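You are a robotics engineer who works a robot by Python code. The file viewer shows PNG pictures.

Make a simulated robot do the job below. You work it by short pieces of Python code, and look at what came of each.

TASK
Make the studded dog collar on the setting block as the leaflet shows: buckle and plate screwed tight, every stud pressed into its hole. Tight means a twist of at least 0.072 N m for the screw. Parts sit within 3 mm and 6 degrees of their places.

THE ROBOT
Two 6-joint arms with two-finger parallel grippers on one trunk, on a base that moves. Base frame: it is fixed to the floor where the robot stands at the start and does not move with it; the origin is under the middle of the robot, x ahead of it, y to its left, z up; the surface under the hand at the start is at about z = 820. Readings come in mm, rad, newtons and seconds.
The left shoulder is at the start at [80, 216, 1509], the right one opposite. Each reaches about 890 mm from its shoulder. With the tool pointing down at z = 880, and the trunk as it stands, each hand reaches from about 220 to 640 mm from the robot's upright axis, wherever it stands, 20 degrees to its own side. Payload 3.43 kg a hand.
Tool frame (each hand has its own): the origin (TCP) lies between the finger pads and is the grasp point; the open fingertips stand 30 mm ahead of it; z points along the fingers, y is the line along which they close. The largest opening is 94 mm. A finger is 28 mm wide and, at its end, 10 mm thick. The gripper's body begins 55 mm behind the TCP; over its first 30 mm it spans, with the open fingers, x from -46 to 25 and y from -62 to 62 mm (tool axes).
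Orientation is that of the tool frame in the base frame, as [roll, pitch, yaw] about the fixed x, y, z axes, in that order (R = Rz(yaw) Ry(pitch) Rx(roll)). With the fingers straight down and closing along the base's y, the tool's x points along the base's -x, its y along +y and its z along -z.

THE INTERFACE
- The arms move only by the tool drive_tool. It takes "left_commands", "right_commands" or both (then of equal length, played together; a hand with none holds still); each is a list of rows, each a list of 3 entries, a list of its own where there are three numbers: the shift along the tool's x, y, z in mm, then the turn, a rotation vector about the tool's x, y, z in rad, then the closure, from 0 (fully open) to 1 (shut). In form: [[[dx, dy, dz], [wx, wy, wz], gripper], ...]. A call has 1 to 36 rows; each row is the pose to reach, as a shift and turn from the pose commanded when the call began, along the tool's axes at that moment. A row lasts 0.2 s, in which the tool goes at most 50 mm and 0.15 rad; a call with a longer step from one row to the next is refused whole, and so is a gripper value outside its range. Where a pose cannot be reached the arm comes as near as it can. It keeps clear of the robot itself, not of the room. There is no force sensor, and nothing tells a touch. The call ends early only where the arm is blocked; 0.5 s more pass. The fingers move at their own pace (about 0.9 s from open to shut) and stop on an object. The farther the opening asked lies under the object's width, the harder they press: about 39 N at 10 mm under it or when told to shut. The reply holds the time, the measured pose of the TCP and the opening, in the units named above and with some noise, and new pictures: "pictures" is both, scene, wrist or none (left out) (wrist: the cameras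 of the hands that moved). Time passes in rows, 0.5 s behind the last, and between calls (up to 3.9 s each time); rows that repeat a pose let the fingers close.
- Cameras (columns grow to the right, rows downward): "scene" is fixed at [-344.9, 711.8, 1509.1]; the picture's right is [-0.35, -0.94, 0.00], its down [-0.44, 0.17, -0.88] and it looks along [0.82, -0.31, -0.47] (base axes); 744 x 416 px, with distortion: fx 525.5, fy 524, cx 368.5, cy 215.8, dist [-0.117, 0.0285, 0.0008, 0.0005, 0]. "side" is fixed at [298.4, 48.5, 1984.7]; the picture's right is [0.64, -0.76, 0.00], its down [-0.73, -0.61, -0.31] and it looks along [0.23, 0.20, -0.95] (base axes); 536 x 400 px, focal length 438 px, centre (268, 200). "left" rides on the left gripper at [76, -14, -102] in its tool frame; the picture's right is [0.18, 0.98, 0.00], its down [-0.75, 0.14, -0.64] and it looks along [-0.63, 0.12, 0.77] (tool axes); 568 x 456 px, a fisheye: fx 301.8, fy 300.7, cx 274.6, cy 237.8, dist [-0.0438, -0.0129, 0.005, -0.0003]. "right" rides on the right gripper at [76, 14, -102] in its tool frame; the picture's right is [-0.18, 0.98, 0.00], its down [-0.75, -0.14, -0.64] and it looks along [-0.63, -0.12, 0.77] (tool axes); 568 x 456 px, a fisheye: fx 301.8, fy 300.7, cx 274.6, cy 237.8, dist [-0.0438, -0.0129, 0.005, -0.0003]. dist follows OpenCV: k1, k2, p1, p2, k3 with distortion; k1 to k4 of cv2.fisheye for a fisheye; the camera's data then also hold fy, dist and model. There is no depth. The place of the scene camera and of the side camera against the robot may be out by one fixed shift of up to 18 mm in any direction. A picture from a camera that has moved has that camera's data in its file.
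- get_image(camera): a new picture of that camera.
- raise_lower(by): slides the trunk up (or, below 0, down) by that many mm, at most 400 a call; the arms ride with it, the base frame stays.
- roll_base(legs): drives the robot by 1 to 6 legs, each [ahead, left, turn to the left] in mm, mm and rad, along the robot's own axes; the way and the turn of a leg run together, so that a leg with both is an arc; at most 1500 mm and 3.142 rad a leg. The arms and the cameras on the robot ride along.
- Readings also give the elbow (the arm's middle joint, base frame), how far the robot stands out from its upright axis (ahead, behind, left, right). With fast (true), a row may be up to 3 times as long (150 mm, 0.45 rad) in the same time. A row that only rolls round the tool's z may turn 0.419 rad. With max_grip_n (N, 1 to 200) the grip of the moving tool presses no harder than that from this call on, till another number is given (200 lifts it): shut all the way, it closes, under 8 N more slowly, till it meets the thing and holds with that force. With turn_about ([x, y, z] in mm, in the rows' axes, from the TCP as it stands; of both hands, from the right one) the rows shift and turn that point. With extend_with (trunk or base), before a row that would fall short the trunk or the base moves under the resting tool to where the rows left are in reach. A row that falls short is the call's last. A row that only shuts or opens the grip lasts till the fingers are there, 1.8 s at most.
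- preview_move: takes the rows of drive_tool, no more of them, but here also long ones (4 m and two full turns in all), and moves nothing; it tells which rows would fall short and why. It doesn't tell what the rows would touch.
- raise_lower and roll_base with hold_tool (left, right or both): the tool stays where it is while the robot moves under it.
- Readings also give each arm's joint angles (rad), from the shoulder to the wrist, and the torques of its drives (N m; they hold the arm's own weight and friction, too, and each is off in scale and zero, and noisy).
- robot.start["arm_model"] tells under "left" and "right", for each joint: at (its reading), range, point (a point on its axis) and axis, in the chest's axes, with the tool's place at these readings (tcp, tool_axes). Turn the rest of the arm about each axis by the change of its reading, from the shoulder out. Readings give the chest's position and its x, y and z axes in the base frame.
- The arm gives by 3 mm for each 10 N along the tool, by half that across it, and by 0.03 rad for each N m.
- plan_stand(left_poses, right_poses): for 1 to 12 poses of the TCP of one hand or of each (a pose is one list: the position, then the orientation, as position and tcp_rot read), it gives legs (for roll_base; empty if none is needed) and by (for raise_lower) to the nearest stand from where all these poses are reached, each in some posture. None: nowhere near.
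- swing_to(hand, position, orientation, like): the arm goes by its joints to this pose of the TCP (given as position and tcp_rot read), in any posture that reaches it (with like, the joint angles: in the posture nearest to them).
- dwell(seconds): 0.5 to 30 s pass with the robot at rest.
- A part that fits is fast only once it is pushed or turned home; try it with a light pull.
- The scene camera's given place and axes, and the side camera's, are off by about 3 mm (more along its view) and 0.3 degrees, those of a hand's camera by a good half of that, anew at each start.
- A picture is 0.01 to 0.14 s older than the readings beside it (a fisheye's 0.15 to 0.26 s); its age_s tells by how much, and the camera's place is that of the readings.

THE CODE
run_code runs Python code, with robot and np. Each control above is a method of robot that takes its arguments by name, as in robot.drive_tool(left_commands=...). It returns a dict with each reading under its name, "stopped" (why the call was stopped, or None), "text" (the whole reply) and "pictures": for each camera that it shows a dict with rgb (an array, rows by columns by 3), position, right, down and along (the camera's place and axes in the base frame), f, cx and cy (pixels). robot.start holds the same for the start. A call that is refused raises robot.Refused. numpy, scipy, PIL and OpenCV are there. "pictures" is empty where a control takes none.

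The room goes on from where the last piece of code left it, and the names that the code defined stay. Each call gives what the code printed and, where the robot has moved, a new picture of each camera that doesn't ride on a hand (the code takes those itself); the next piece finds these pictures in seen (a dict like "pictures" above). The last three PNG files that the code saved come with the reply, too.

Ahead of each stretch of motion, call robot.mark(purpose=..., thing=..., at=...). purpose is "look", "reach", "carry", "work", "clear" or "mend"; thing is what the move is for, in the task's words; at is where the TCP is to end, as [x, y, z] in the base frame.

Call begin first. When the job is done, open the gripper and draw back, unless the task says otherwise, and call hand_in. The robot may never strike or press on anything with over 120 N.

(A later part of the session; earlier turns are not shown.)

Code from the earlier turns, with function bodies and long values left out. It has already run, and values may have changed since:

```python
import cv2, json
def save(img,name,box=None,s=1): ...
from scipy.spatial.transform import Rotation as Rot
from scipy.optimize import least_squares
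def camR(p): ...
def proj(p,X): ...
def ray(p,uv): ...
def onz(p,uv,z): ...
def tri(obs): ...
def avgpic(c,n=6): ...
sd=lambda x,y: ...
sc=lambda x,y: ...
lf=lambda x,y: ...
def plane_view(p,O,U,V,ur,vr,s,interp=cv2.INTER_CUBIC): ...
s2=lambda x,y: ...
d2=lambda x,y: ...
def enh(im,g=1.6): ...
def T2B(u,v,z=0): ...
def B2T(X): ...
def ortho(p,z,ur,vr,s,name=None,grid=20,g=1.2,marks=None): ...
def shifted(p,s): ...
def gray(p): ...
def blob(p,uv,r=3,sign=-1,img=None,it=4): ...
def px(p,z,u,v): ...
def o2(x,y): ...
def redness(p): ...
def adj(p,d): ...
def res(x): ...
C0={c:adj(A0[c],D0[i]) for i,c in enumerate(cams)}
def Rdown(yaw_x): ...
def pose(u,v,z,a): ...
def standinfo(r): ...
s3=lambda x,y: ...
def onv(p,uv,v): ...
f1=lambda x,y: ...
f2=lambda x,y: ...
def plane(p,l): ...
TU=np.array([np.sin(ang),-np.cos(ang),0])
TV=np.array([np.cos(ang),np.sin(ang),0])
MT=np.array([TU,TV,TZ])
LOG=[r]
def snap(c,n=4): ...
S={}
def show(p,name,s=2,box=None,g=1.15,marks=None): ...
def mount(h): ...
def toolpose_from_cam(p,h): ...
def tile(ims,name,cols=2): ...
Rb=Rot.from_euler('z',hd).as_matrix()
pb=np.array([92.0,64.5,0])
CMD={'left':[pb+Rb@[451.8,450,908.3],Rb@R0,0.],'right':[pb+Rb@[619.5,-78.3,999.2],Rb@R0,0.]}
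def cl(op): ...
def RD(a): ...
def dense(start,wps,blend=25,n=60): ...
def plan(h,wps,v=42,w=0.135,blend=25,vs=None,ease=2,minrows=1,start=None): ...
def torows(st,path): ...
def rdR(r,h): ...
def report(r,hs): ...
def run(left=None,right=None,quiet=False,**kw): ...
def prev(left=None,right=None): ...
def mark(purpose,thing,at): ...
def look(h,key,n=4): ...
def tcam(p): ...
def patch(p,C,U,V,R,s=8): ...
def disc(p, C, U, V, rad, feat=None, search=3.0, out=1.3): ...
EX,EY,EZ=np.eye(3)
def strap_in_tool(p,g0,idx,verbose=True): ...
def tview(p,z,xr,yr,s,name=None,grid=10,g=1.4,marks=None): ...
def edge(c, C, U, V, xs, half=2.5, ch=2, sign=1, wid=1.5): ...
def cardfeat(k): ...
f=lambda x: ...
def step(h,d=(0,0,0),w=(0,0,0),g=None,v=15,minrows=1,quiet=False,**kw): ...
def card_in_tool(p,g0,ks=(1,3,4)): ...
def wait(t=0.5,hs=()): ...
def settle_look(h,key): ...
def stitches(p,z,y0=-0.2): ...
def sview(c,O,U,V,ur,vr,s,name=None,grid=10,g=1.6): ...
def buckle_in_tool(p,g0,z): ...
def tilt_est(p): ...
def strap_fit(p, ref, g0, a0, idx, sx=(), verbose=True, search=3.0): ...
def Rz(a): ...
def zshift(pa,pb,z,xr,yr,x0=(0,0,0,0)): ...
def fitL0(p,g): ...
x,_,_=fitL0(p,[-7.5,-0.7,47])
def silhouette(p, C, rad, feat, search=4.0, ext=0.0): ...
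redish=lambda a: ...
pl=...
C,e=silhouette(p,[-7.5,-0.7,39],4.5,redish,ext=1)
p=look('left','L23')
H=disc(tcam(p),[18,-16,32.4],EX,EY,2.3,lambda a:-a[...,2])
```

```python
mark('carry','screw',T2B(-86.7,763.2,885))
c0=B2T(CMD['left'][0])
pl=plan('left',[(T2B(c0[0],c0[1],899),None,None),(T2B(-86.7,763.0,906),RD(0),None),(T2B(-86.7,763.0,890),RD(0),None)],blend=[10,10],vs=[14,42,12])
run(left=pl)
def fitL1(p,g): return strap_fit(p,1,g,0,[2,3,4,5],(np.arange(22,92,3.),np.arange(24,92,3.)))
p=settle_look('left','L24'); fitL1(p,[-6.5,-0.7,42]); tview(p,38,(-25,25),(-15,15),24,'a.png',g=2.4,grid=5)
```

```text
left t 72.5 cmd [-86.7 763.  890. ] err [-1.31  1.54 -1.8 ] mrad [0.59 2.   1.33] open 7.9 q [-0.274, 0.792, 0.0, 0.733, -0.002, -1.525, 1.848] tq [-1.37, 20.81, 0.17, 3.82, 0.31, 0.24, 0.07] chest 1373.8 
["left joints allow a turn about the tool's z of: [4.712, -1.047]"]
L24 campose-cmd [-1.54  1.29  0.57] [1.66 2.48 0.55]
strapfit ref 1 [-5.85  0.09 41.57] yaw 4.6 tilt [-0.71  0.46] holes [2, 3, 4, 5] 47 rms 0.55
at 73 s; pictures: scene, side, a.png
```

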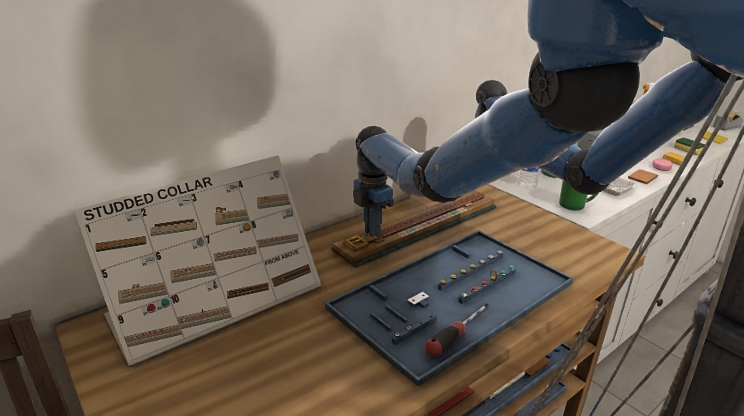

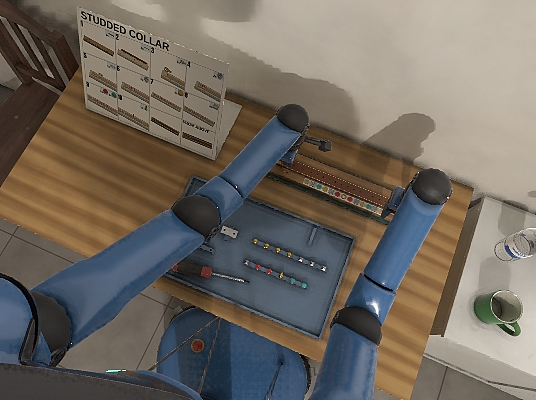

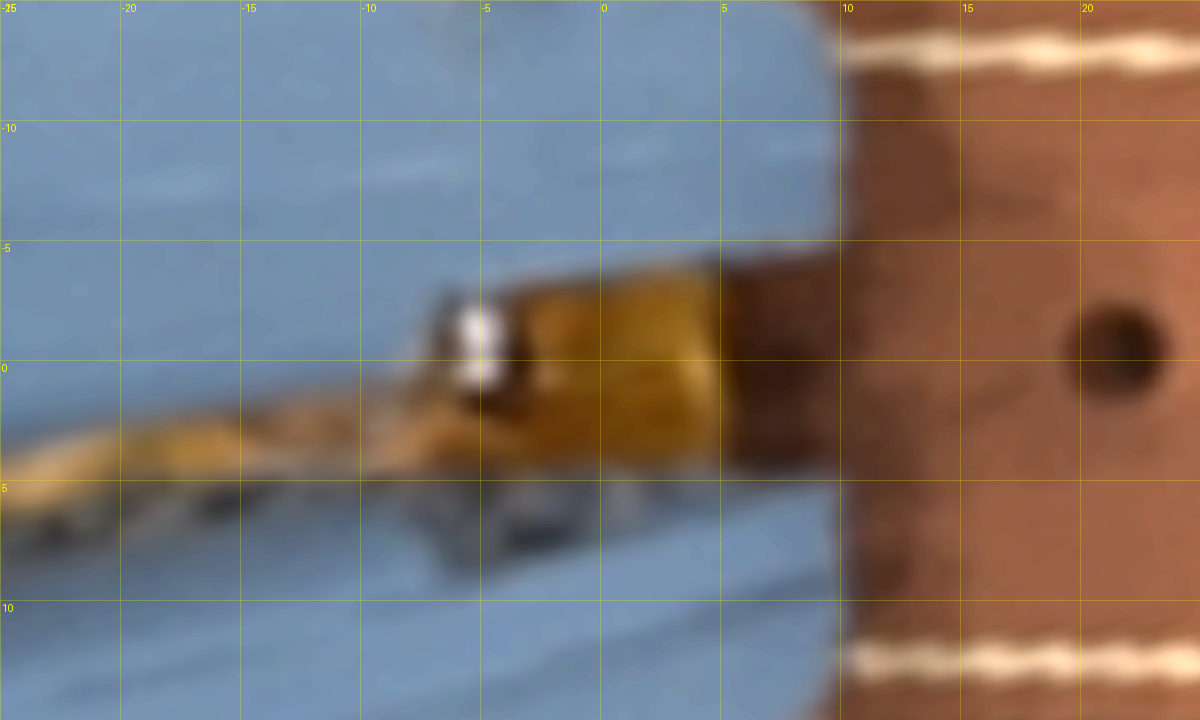

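```python
def insert(h,dx,dy,z1,z2,n=3):
    p0,Rc,g=CMD[h]
    pth=[[p0+Rc@[dx,dy,z1*.5],Rc,g],[p0+Rc@[dx,dy,z1],Rc,g]]+[[p0+Rc@[dx,dy,z],Rc,g] for z in np.linspace(z1,z2,n+1)[1:]]
    return run(**{h:pth})
insert('left',0.45,0.8,1.0,5.8)
p=settle_look('left','L25'); report(LOG[-1],['left']); fitL1(p,[-6.5,-0.7,37.5]); tview(p,35,(-25,25),(-15,15),24,'a.png',g=2.4,grid=5)
```

```text
left t 74.2 cmd [-86.25 762.2  884.2 ] err [-1.07  0.46 -0.2 ] mrad [1.59 2.   1.32] open 7.9 q [-0.276, 0.789, 0.0, 0.726, -0.003, -1.513, 1.85] tq [-2.33, 18.46, 0.17, 2.63, 0.66, 0.17, 0.06] chest 1373.8 
["left joints allow a turn about the tool's z of: [4.712, -1.047]"]
L25 campose-cmd [-1.11  0.69  1.4 ] [2.31 3.04 1.07]
left t 74.7 cmd [-86.25 762.2  884.2 ] err [-1.07  0.46 -0.2 ] mrad [1.59 4.   1.32] open 7.9 q [-0.278, 0.789, 0.0, 0.726, -0.003, -1.513, 1.85] tq [-2.04, 18.58, -0.03, 3.38, 0.77, 0.13, 0.02] chest 1373.8 
strapfit ref 1 [-6.42 -0.63 37.3 ] yaw 2.2 tilt [-0.51  0.63] holes [2, 3, 4, 5] 47 rms 0.56
at 75 s; pictures: scene, side, a.png
```

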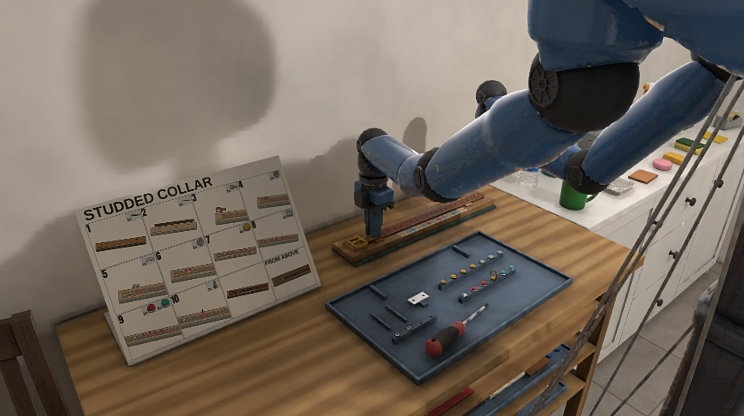

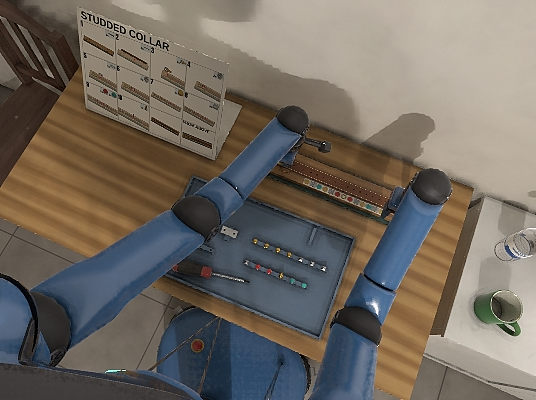

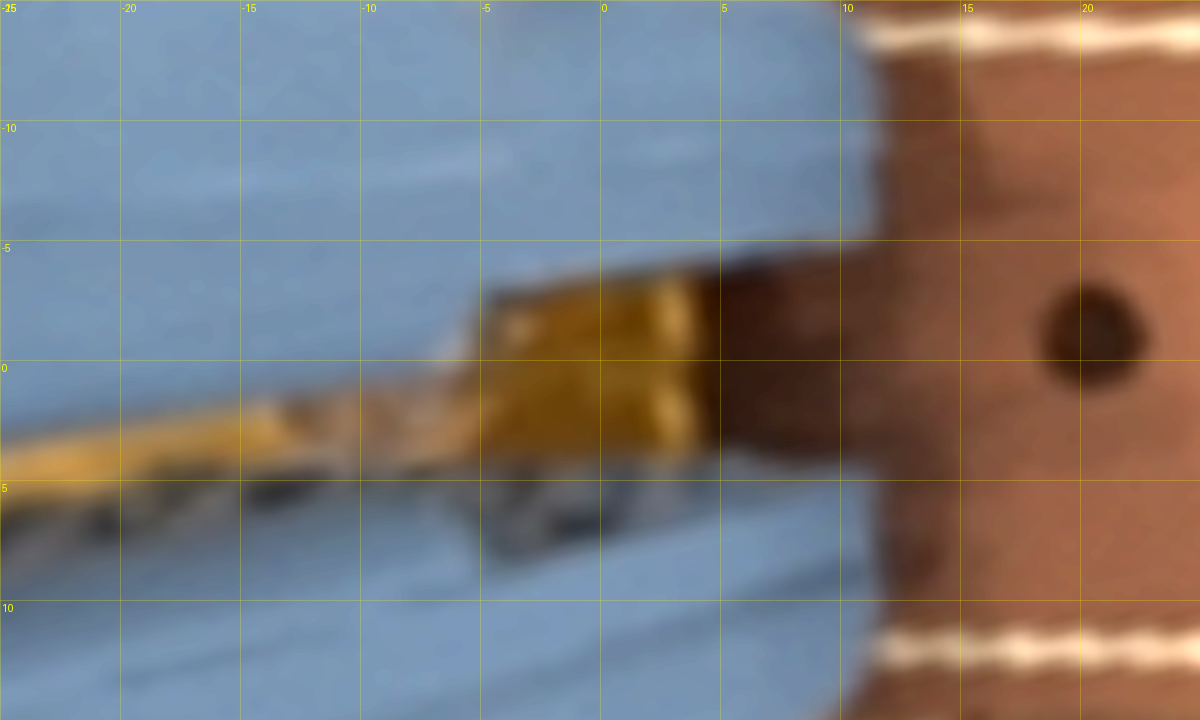

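```python
mark('clear','screw',CMD['left'][0]+[0,0,20])
step('left',(0,0,-1.4),quiet=True)
run(left=[[CMD['left'][0],CMD['left'][1],cl(20)]],max_grip_n=200)
step('left',(0,0,-12),v=10,quiet=True)
p=settle_look('left','L26'); x,_,_=fitL1(p,[-6.5,-0.7,48]);
tview(p,x[2]-2,(-45,25),(-20,20),20,'a.png',g=2.0,grid=5)
def wcam(p):
    # wrist picture with the camera's mount error taken out (left: 1.7 along tool x, 2.3 up)
    q=dict(p); t,R=toolpose_from_cam(p,p['cam']); q['position']=p['position']+R@MOFF[p['cam']]; return q
MOFF={'left':np.array([1.7,0.7,-2.3]),'right':np.array([-0.3,0.2,0.])}
tile([ortho(q,841,(-275,-35),(365,440),3.8,grid=10) for q in(C0['side'],C0['scene'],wcam(S['L11']),wcam(S['R3']),wcam(S['L22']),wcam(S['L3']),wcam(S['L16']),C0['left'])],'b.png')
```

```text
["left joints allow a turn about the tool's z of: [4.712, -1.047]"]
left t 76.0 cmd [-86.25 762.2  885.6 ] err [-0.96  0.84 -1.3 ] mrad [1.59 4.   1.32] open 19.7 q [-0.278, 0.789, 0.0, 0.726, -0.003, -1.513, 1.85] tq [-0.67, 19.76, 0.03, 4.05, 0.37, 0.13, 0.05] chest 1373.7 
["left joints allow a turn about the tool's z of: [4.712, -1.047]"]
["left joints allow a turn about the tool's z of: [4.712, -1.047]"]
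L26 campose-cmd [-1.8  -0.15  0.42] [0.14 2.92 1.03]
strapfit ref 1 [-5.76 -0.91 49.48] yaw 2.0 tilt [-0.12  0.59] holes [2, 3, 4, 5] 47 rms 0.52
at 77 s; pictures: scene, side, a.png, b.png
```

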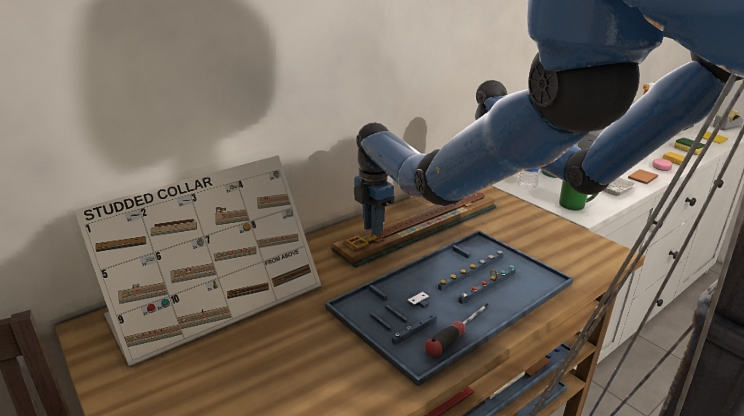

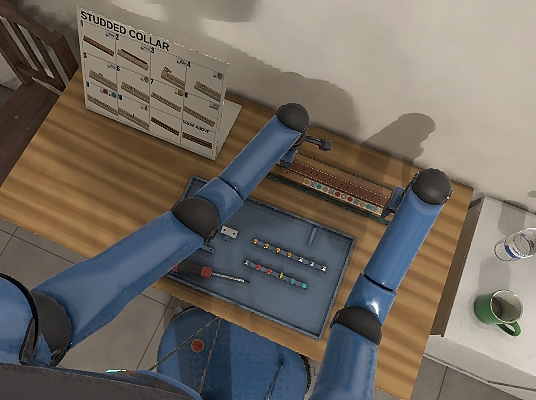

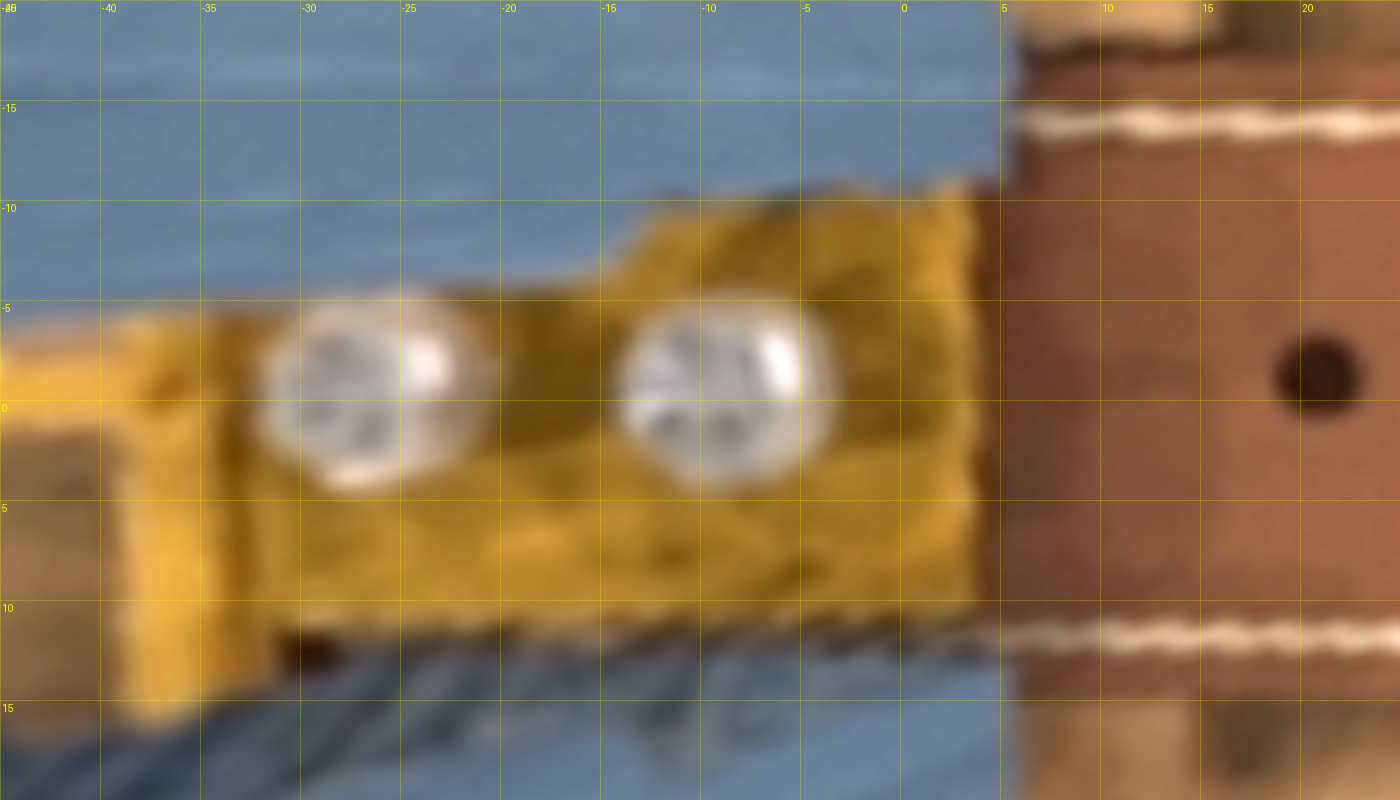

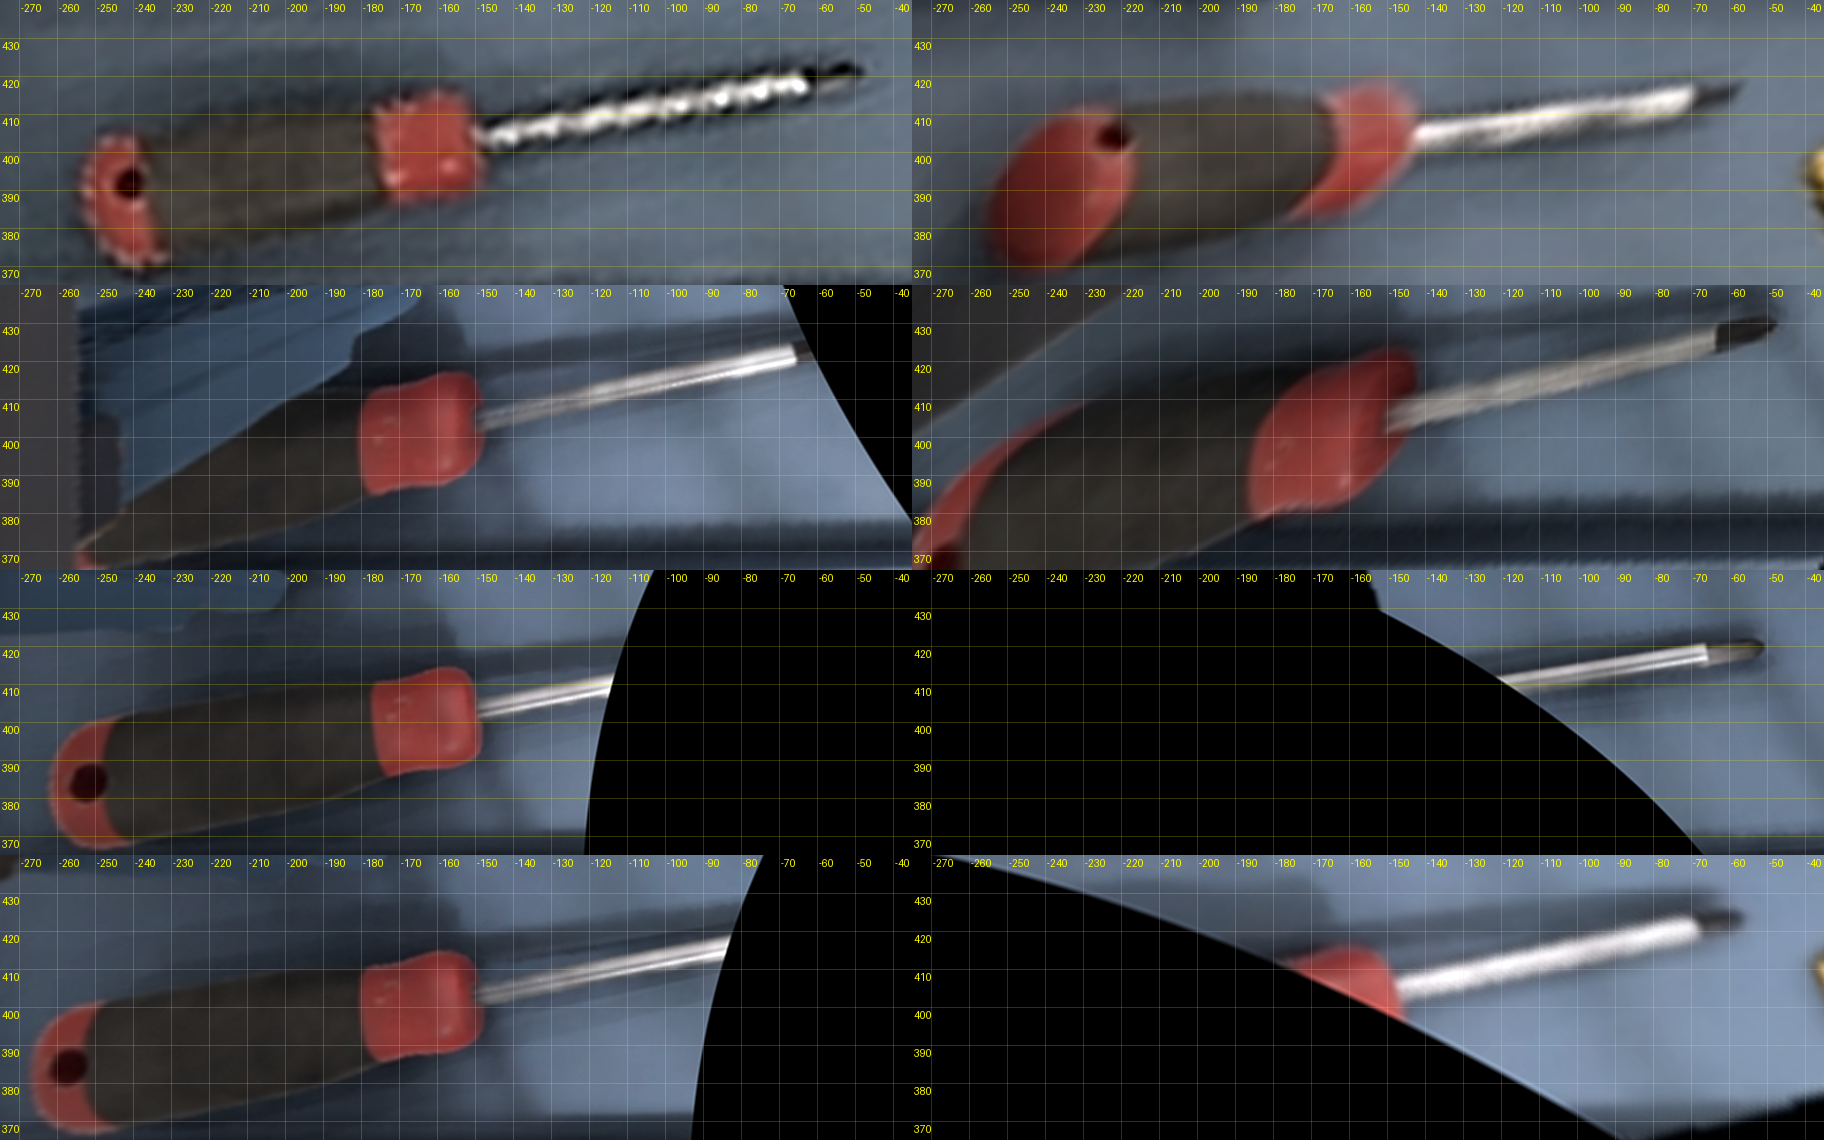

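```python
V_={'side':C0['side'],'scene':C0['scene'],'L11':wcam(S['L11']),'R3':wcam(S['R3']),'L22':wcam(S['L22']),'L3':wcam(S['L3']),'L16':wcam(S['L16']),'L0':C0['left']}
DP={}
for nm,o in {'root':{'side':(-148,403.5),'L11':(-148.5,404.3),'R3':(-149.5,405),'L22':(-149,403),'L16':(-149.5,402.5),'L0':(-147,405)},
 'junc':{'side':(-63,418.5),'scene':(-69.5,414),'L11':(-66,422),'R3':(-64,426),'L3':(-66,418),'L0':(-68,421)},
 'tip':{'side':(-48,421.5),'scene':(-57,416.5),'R3':(-48,429.5),'L3':(-51,419.5),'L0':(-56.5,423.5)},
 'hang':{'side':(-241,391.5),'scene':(-222,404),'L22':(-252,384),'L16':(-257,384)}}.items():
    X,e=tri([(V_[k],px(V_[k],841,*uv)) for k,uv in o.items()]); DP[nm]=X; print(nm,B2T(X),np.round(np.linalg.norm(e,axis=1),1))
ax=DP['tip']-DP['root']; print(np.linalg.norm(ax)); ax/=np.linalg.norm(ax); print(MT@ax,np.degrees(np.arctan2(ax@TV,ax@TU)),np.degrees(np.arcsin(ax[2])))
AM=robot.start['arm_model']
def FK(h,q,full=False):
    m=AM[h]; R=np.eye(3); t=np.zeros(3); pts=[]
    for j in range(7):
        pj=np.array(m['point'][j]); pts.append(R@pj+t); a=np.array(m['axis'][j])
        if j==2: continue
        Rj=Rot.from_rotvec(a/np.linalg.norm(a)*(q[j]-m['at'][j])).as_matrix()
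        t=t+R@(pj-Rj@pj); R=R@Rj
    ch=pb+[0,0,CHZ]; P_=ch+Rb@(R@np.array(m['tcp'])+t); Rt=Rb@R@np.array(m['tool_axes']).T
    return (P_,Rt,[ch+Rb@x for x in pts]) if full else (P_,Rt)
CHZ=1373.7
JI=[0,1,3,4,5,6]
def IK(h,P_,R,q0):
    q=np.array(q0,float)
    def f(x):
        q[JI]=x; a,b=FK(h,q); return np.r_[a-P_,200*Rot.from_matrix(b@R.T).as_rotvec()]
    s=least_squares(f,q[JI].copy(),method='lm'); q[JI]=s.x; rg=np.array(AM[h]['range'])[JI]
    return q.copy(),np.linalg.norm(s.fun),np.minimum(s.x-rg[:,0],rg[:,1]-s.x).min()
def track(h,path,q0=None,show=True,every=1):
    q=q0 if q0 is not None else LOG[-1][h+'_joint angles']; out=[]
    for k,(P_,R,g) in enumerate(path):
        q2,e,m=IK(h,P_,R,q); dq=np.abs(np.array(q2)-q).max(); q=q2; out.append(q)
        if show and(k%every==0 or k==len(path)-1 or m<0.02 or e>.5): print(k,B2T(P_).round(0),q[JI],'err %.1f margin %.2f dq %.2f'%(e,m,dq),'elbow',B2T(FK(h,q,True)[2][3]).round(0))
    return out
print(B2T(FK('left',LOG[-1]['left_joint angles'])[0]),B2T(CMD['left'][0]),B2T(FK('right',LOG[-1]['right_joint angles'])[0]))
```

```text
root [-148.53  404.02  841.6 ] [0.3 1.  1.5 2.1 3.  1.5]
junc [-64.86 419.56 835.68] [0.6 0.8 1.1 1.7 3.2 0.8]
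tip [-49.91 422.1  833.61] [0.5 0.3 0.2 2.2 0.3]
hang [-236.67  389.77  859.31] [0.2 0.2 1.1 1.2]
100.58167733975482
[ 0.98  0.18 -0.08] 10.388869958082369 -4.56011270570094
[-86.98 761.81 897.46] [-86.25 762.2  897.6 ] [230.26 699.75 959.38]
at 77 s; pictures: none, as the robot has not moved
```

```python
def RP(a,th): return RD(a)@Rot.from_rotvec([0,-np.radians(th),0]).as_matrix()
Rdv=RP(10.4,3.5); gp=T2B(-148.5,403.6,841)-20*Rdv[:,0]   # point on the axis to grip
tcp_d=gp-18.5*Rdv[:,2]; print(B2T(tcp_d))
mark('reach','screwdriver',tcp_d)
pl=plan('left',[(T2B(-90,745,908),None,None),(tcp_d-41*Rdv[:,2],Rdv,cl(40)),(tcp_d-24*Rdv[:,2],Rdv,cl(40))],blend=[10,10],vs=[20,42,15])
track('left',pl,every=4); prev(left=pl)
run(left=pl)
p=settle_look('left','L27'); show(p,'a.png',2.5); tview(p,44.8,(-80,95),(-45,45),9,'b.png')
```

```text
[-167.02  400.2   860.69]
0 [-88. 756. 901.] [-0.28  0.75  0.85  0.   -1.6   1.85] err 0.0 margin 0.41 dq 0.07 elbow [-175.  450. 1133.]
4 [-115.  628.  906.] [-0.3   0.32  1.58 -0.02 -1.91  1.93] err 0.0 margin 0.10 dq 0.16 elbow [-205.  331. 1042.]
6 [-132.  552.  904.] [-0.33  0.12  1.85 -0.03 -1.99  1.99] err 0.0 margin 0.02 dq 0.13 elbow [-224.  263. 1019.]
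7 [-140.  514.  904.] [-0.34  0.02  1.97 -0.04 -2.01  2.02] err 0.0 margin -0.00 dq 0.12 elbow [-235.  229. 1012.]
8 [-148.  477.  903.] [-0.37 -0.08  2.08 -0.05 -2.02  2.06] err 0.0 margin -0.02 dq 0.11 elbow [-248.  194. 1010.]
9 [-156.  439.  902.] [-0.39 -0.18  2.18 -0.05 -2.02  2.1 ] err 0.0 margin -0.01 dq 0.10 elbow [-262.  159. 1011.]
10 [-164.  403.  899.] [-0.42 -0.29  2.25 -0.05 -2.    2.16] err 0.0 margin 0.01 dq 0.11 elbow [-279.  125. 1016.]
12 [-166.  400.  885.] [-0.42 -0.31  2.22 -0.05 -1.95  2.16] err 0.0 margin 0.06 dq 0.02 elbow [-281.  119. 1017.]
preview 13 rows: every row is in reach
left t 80.7 cmd [-165.58  400.46  884.64] err [-0.66 -0.73 -1.94] mrad [-0.12  3.96 -2.23] open 40.1 q [-0.426, -0.309, 0.0, 2.22, -0.058, -1.946, 2.157] tq [-0.95, 1.11, 0.42, 4.51, 0.25, 0.17, -0.01] chest 1373.8 
["left joints allow a turn about the tool's z of: [5.061, -0.698]"]
L27 campose-cmd [-1.07  0.51 -0.49] [-0.1   5.28 -1.3 ]
at 81 s; pictures: scene, side, a.png, b.png
```

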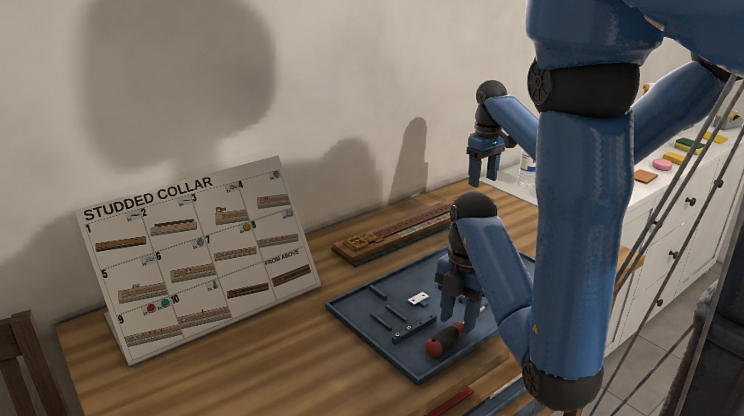

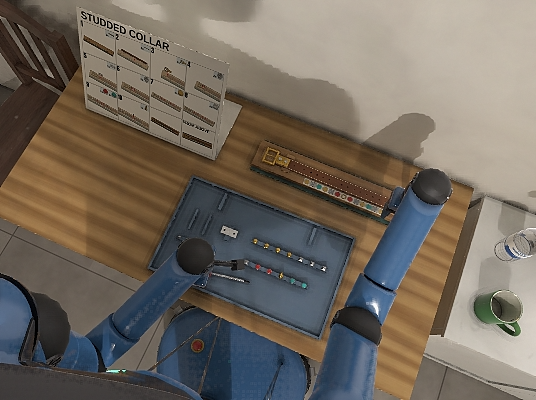

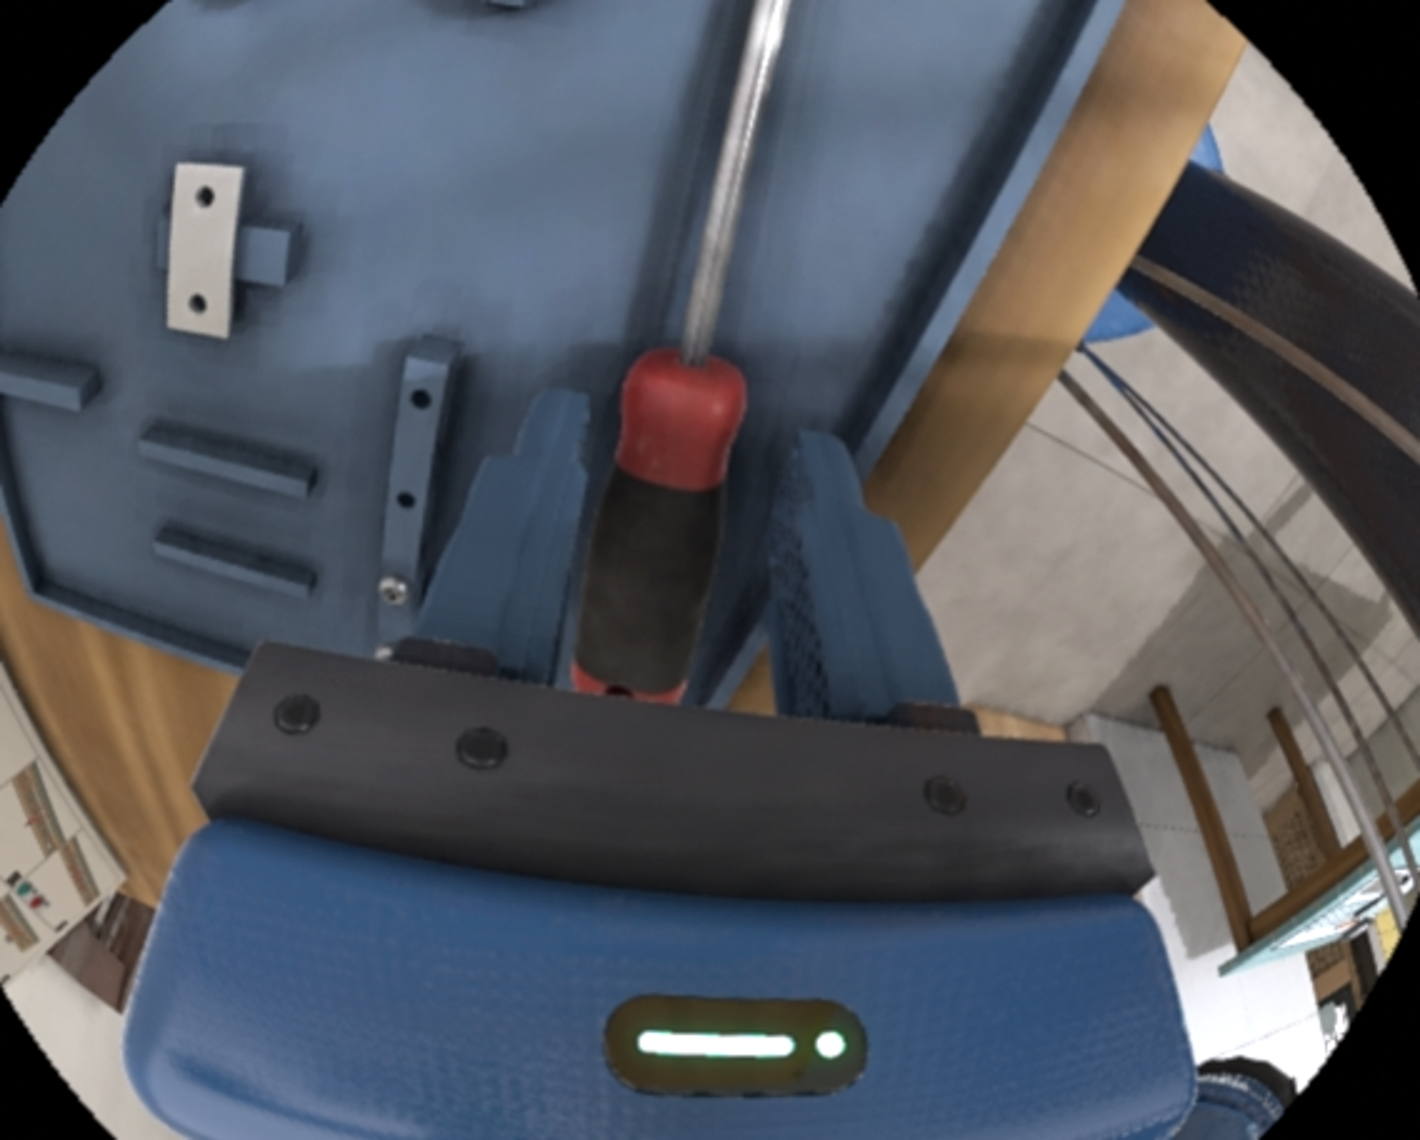

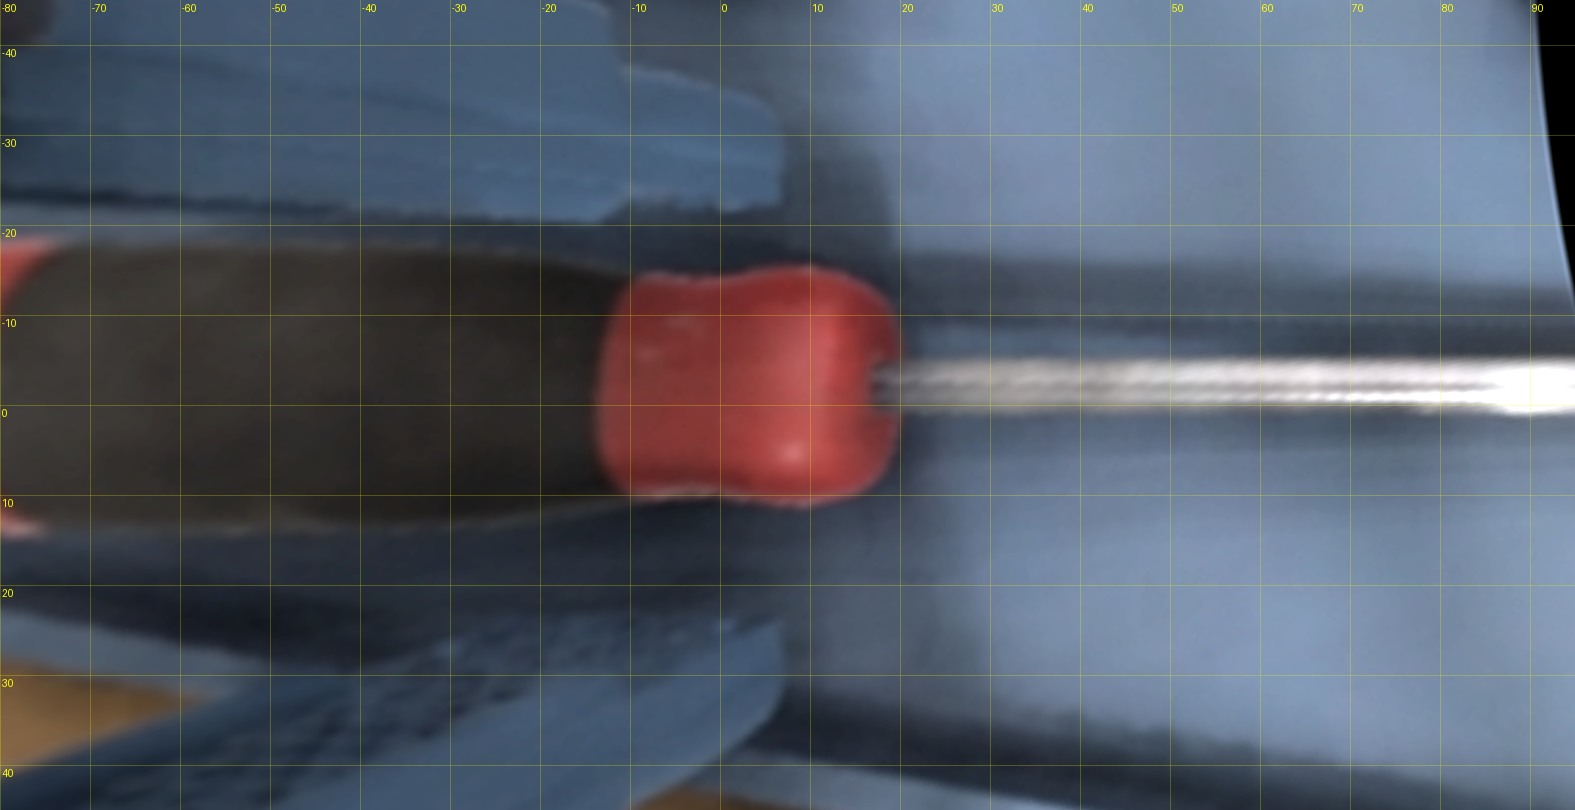

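```python
step('left',(0,-1.5,23),g=cl(38),v=12)
run(left=[[CMD['left'][0],CMD['left'][1],1.0]])
p=look('left','L28'); tview(p,21.5,(-80,95),(-45,45),9,'b.png')
PLACE_D=[x.copy() if hasattr(x,'copy') else x for x in CMD['left']]
c0=CMD['left'][0]
HO=T2B(-40,767,0)   # driver axis at the handover
Rho=RP(-90,90); tl=HO+[0,0,1002]-19*Rho[:,2]
pl=plan('left',[(c0+[0,0,36],None,None),(T2B(-135,520,950),RP(-35,25),None),(T2B(-70,660,1002),RP(-80,72),None),(tl,Rho,None)],blend=[12,40,40],vs=[20,40,40,35],w=0.12)
ql=track('left',pl,every=2)
for P_,R,g in pl[::2]: print('tip',B2T(P_+R@[121,0,19]).round(0),'cam',B2T(P_+R@[76,-14,-102]).round(0),'rear',B2T(P_+R@[-87,0,19]).round(0))
pr=plan('right',[(T2B(150,775,1000),RD(-60),None),(T2B(12,767,1055),RD(0),cl(52))],blend=30)
qr=track('right',pr,every=3)
prev(left=pl,right=pr)
```

```text
left t 82.4 cmd [-167.23  401.69  861.68] err [-0.64  0.62 -1.18] mrad [-2.27  3.56 -2.09] open 38.0 q [-0.414, -0.319, 0.0, 2.155, -0.056, -1.873, 2.149] tq [-1.16, 1.94, 0.16, 5.03, 0.2, 0.06, 0.04] chest 1373.8 
["left joints allow a turn about the tool's z of: [5.061, -0.698]"]
left t 83.2 cmd [-167.23  401.69  861.68] err [-0.71  0.75 -1.48] mrad [-2.27  3.56 -2.09] open 27.4 q [-0.414, -0.319, 0.0, 2.155, -0.056, -1.873, 2.149] tq [-0.71, 1.97, -0.05, 4.5, 0.28, 0.12, 0.0] chest 1373.8 
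["left joints allow a turn about the tool's z of: [5.061, -0.698]"]
L28 campose-cmd [ 0.03 -0.23 -0.98] [-2.52  3.92 -2.56]
0 [-167.  402.  869.] [-0.41 -0.32  2.18 -0.05 -1.9   2.15] err 0.0 margin 0.11 dq 0.02 elbow [-282.  116. 1018.]
2 [-165.  408.  900.] [-0.43 -0.27  2.24 -0.08 -2.01  2.11] err 0.0 margin 0.00 dq 0.06 elbow [-277.  130. 1015.]
3 [-161.  423.  907.] [-0.46 -0.22  2.22 -0.14 -2.04  2.01] err 0.0 margin -0.03 dq 0.10 elbow [-270.  147. 1012.]
4 [-157.  439.  914.] [-0.49 -0.17  2.2  -0.2  -2.06  1.91] err 0.0 margin -0.05 dq 0.11 elbow [-263.  163. 1011.]
5 [-153.  454.  921.] [-0.51 -0.13  2.17 -0.26 -2.07  1.8 ] err 0.0 margin -0.06 dq 0.11 elbow [-256.  178. 1010.]
6 [-149.  470.  928.] [-0.53 -0.09  2.14 -0.32 -2.07  1.68] err 0.0 margin -0.06 dq 0.11 elbow [-248.  191. 1010.]
7 [-144.  486.  935.] [-0.55 -0.05  2.12 -0.38 -2.06  1.57] err 0.0 margin -0.06 dq 0.12 elbow [-241.  203. 1010.]
8 [-140.  501.  942.] [-0.57 -0.02  2.09 -0.43 -2.05  1.45] err 0.0 margin -0.04 dq 0.11 elbow [-234.  213. 1011.]
9 [-135.  517.  948.] [-0.58  0.02  2.06 -0.48 -2.02  1.34] err 0.0 margin -0.02 dq 0.11 elbow [-227.  222. 1012.]
10 [-129.  531.  954.] [-0.61  0.02  2.05 -0.54 -1.96  1.28] err 0.0 margin 0.05 dq 0.06 elbow [-225.  224. 1013.]
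12 [-116.  560.  965.] [-0.66  0.02  2.02 -0.66 -1.79  1.19] err 0.0 margin 0.21 dq 0.09 elbow [-223.  223. 1013.]
14 [-103.  589.  976.] [-0.69  0.02  1.99 -0.77 -1.6   1.11] err 0.0 margin 0.41 dq 0.10 elbow [-223.  220. 1012.]
16 [-90. 618. 986.] [-0.69  0.01  1.94 -0.85 -1.38  1.05] err 0.0 margin 0.63 dq 0.11 elbow [-225.  218. 1012.]
18 [-77. 647. 996.] [-0.67  0.    1.88 -0.93 -1.13  1.01] err 0.0 margin 0.69 dq 0.13 elbow [-227.  217. 1012.]
20 [ -60.  690. 1002.] [-0.61  0.04  1.74 -1.07 -0.84  1.08] err 0.0 margin 0.83 dq 0.16 elbow [-220.  230. 1014.]
22 [ -43.  738. 1002.] [-0.55  0.14  1.52 -1.38 -0.58  1.37] err 0.0 margin 1.05 dq 0.16 elbow [-206.  260. 1020.]
23 [ -40.  748. 1002.] [-0.53  0.16  1.46 -1.48 -0.54  1.47] err 0.0 margin 1.10 dq 0.10 elbow [-203.  268. 1022.]
tip [-50. 423. 843.] cam [-89. 430. 967.] rear [-254.  386.  856.]
tip [-48. 425. 871.] cam [-84. 433. 996.] rear [-253.  396.  888.]
tip [-42. 432. 874.] cam [ -64.  444. 1002.] rear [-246.  445.  911.]
tip [-41. 442. 876.] cam [ -48.  453. 1006.] rear [-234.  494.  934.]
tip [-46. 453. 879.] cam [ -38.  462. 1008.] rear [-218.  542.  956.]
tip [-52. 472. 879.] cam [ -31.  469. 1007.] rear [-196.  584.  979.]
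tip [-56. 503. 875.] cam [-25. 477. 999.] rear [-172.  618. 1004.]
tip [-60. 538. 873.] cam [-23. 490. 988.] rear [-146.  647. 1028.]
tip [-63. 577. 874.] cam [-26. 507. 977.] rear [-118.  673. 1050.]
tip [-66. 620. 877.] cam [-32. 531. 965.] rear [ -91.  695. 1069.]
tip [-58. 683. 880.] cam [-32. 577. 949.] rear [ -65.  726. 1083.]
tip [-43. 753. 880.] cam [-27. 634. 930.] rear [ -44.  760. 1088.]
0 [222. 707. 964.] [ 0.08  0.53  1.43 -0.   -1.97 -0.13] err 0.0 margin 0.04 dq 0.03 elbow [ 198.  401. 1081.]
3 [167. 759. 991.] [-0.03  0.7   1.22 -0.   -1.92 -0.39] err 0.0 margin 0.08 dq 0.09 elbow [ 175.  448. 1121.]
6 [ 114.  773. 1014.] [-0.11  0.78  1.15  0.   -1.93 -0.68] err 0.0 margin 0.08 dq 0.10 elbow [ 149.  465. 1142.]
9 [  64.  770. 1034.] [-0.2   0.81  1.15  0.   -1.97 -0.98] err 0.0 margin 0.04 dq 0.10 elbow [ 124.  469. 1152.]
12 [  18.  767. 1053.] [-0.28  0.86  1.13  0.   -1.98 -1.25] err 0.0 margin 0.02 dq 0.07 elbow [ 100.  473. 1165.]
13 [  12.  767. 1055.] [-0.28  0.86  1.12  0.   -1.98 -1.29] err 0.0 margin 0.02 dq 0.04 elbow [  97.  473. 1167.]
preview 24 rows: left hand would fall short: row 4, 5, 6, 7, 8, 9, 10 (row 4: joint 5 at its end (1 is at the shoulder); short by 10.0 mm and 0.052 rad; another posture of the arm reaches the last pose; with extend_with the robot looks for a place from which the rows are in reach)
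at 83 s; pictures: scene, side, b.png
```

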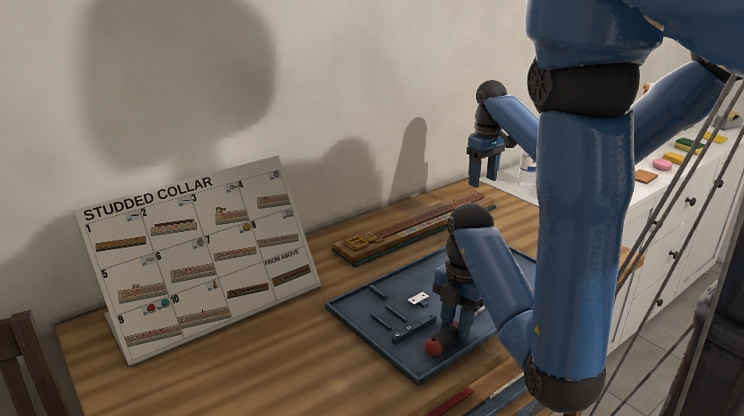

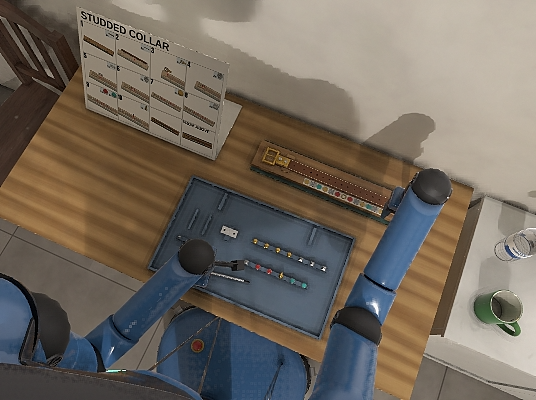

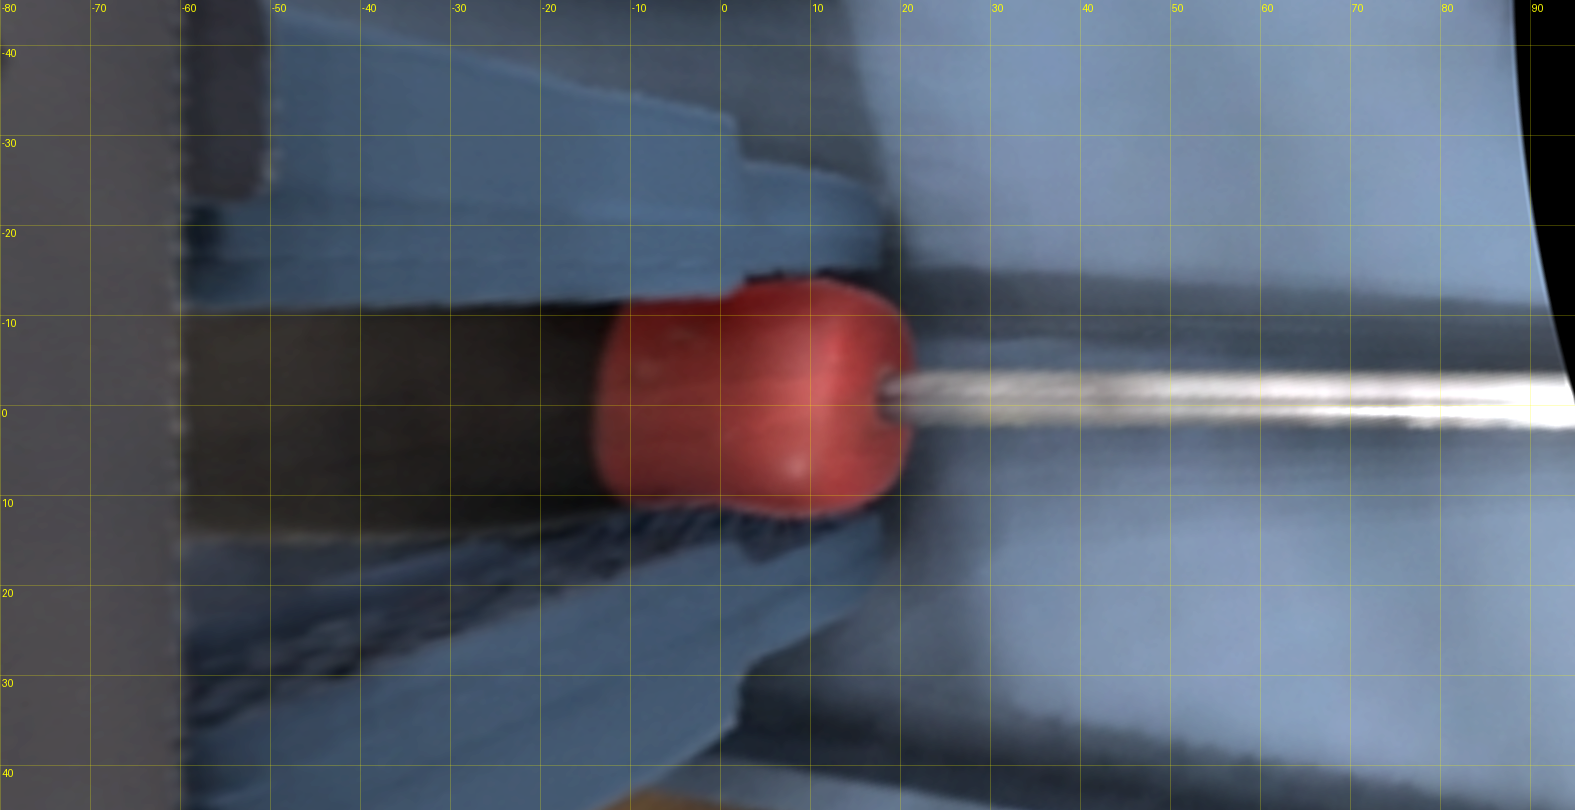

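```python
pl=plan('left',[(c0+[0,0,34],None,None),(T2B(-150,490,906),RP(-50,8),None),(T2B(-100,610,985),RP(-82,48),None),(tl,Rho,None)],blend=[10,30,40],vs=[18,40,40,35],w=0.125)
ql=track('left',pl,every=3)
for P_,R,g in pl[::2]: print('tip',B2T(P_+R@[121,0,19]).round(0),'cam',B2T(P_+R@[76,-14,-102]).round(0),'rear',B2T(P_+R@[-87,0,19]).round(0))
pr2=[list(CMD['right'])]*(len(pl)-len(pr))+pr
rr=prev(left=pl,right=pr2)
if 'every row is in reach' in rr['text']:
    mark('carry','screwdriver',tl)
    run(left=pl,right=pr2)
    wait(.5); p=look('left','L29'); q=look('right','R14'); show(p,'a.png',2); show(q,'b.png',2)
```

```text
0 [-167.  402.  869.] [-0.41 -0.32  2.18 -0.05 -1.89  2.15] err 0.0 margin 0.11 dq 0.02 elbow [-282.  116. 1018.]
3 [-165.  415.  897.] [-0.42 -0.26  2.23 -0.07 -1.99  1.98] err 0.0 margin 0.02 dq 0.12 elbow [-275.  133. 1014.]
4 [-163.  425.  898.] [-0.42 -0.24  2.21 -0.09 -1.99  1.86] err 0.0 margin 0.02 dq 0.12 elbow [-271.  141. 1013.]
6 [-159.  445.  901.] [-0.41 -0.19  2.18 -0.11 -1.98  1.61] err 0.0 margin 0.03 dq 0.13 elbow [-264.  157. 1011.]
9 [-153.  475.  905.] [-0.41 -0.13  2.13 -0.13 -1.96  1.23] err 0.0 margin 0.05 dq 0.12 elbow [-254.  178. 1010.]
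12 [-140.  515.  922.] [-0.46 -0.08  2.11 -0.24 -1.86  0.96] err 0.0 margin 0.15 dq 0.07 elbow [-247.  195. 1010.]
15 [-119.  564.  954.] [-0.54 -0.05  2.11 -0.41 -1.64  0.79] err 0.0 margin 0.36 dq 0.08 elbow [-242.  202. 1010.]
18 [-98. 614. 982.] [-0.56 -0.04  2.06 -0.52 -1.34  0.64] err 0.0 margin 0.50 dq 0.12 elbow [-239.  206. 1010.]
21 [-70. 680. 994.] [-0.57  0.02  1.84 -0.79 -0.9   0.83] err 0.0 margin 0.73 dq 0.15 elbow [-227.  223. 1012.]
24 [ -43.  740. 1001.] [-0.54  0.14  1.52 -1.36 -0.56  1.35] err 0.0 margin 1.05 dq 0.21 elbow [-206.  261. 1020.]
25 [ -40.  748. 1002.] [-0.53  0.16  1.46 -1.48 -0.54  1.47] err 0.0 margin 1.10 dq 0.12 elbow [-203.  268. 1022.]
tip [-50. 423. 842.] cam [-89. 430. 966.] rear [-254.  386.  855.]
tip [-48. 423. 868.] cam [-87. 431. 992.] rear [-254.  394.  882.]
tip [-44. 414. 870.] cam [-78. 430. 994.] rear [-251.  434.  887.]
tip [-47. 406. 870.] cam [-74. 429. 995.] rear [-242.  474.  891.]
tip [-56. 401. 870.] cam [-74. 429. 996.] rear [-229.  514.  895.]
tip [-70. 399. 872.] cam [-79. 429. 998.] rear [-211.  549.  901.]
tip [-77. 423. 870.] cam [ -74.  437. 1000.] rear [-189.  589.  928.]
tip [-81. 459. 872.] cam [ -68.  448. 1001.] rear [-163.  625.  966.]
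tip [-86. 500. 876.] cam [-67. 465. 999.] rear [-136.  657. 1004.]
tip [-89. 550. 878.] cam [-67. 490. 992.] rear [-108.  685. 1035.]
tip [-74. 619. 875.] cam [-54. 534. 971.] rear [ -85.  714. 1059.]
tip [-58. 691. 874.] cam [-40. 585. 947.] rear [ -63.  741. 1076.]
tip [-43. 754. 879.] cam [-28. 635. 929.] rear [ -44.  763. 1087.]
preview 26 rows: every row is in reach
left t 89.0 cmd [ -40.  748. 1002.] err [-1.16 -0.23 -1.5 ] mrad [-0.35  1.76  6.53] open 27.6 q [-0.532, 0.162, 0.0, 1.457, -1.489, -0.539, 1.473] tq [-1.07, 12.25, -0.03, 5.35, -0.46, 0.26, 0.04] chest 1373.8 
right t 89.0 cmd [  12.  767. 1055.] err [-0.81  0.04  0.1 ] mrad [ 1.59 -1.   -0.67] open 53.2 q [-0.286, 0.864, 0.0, 1.124, -0.002, -1.986, -1.286] tq [3.17, 32.22, 1.12, 10.38, -0.16, -0.29, -0.27] chest 1373.8 
["left joints allow a turn about the tool's z of: [4.363, -1.571]", "right joints allow a turn about the tool's z of: [4.189, -1.571]"]
L29 campose-cmd [-0.45 -0.13 -0.28] [-0.08  1.97  2.95]
R14 campose-cmd [-2.76 -0.89 -0.03] [ 0.5  -0.48 -1.58]
at 90 s; pictures: scene, side, a.png, b.png
```

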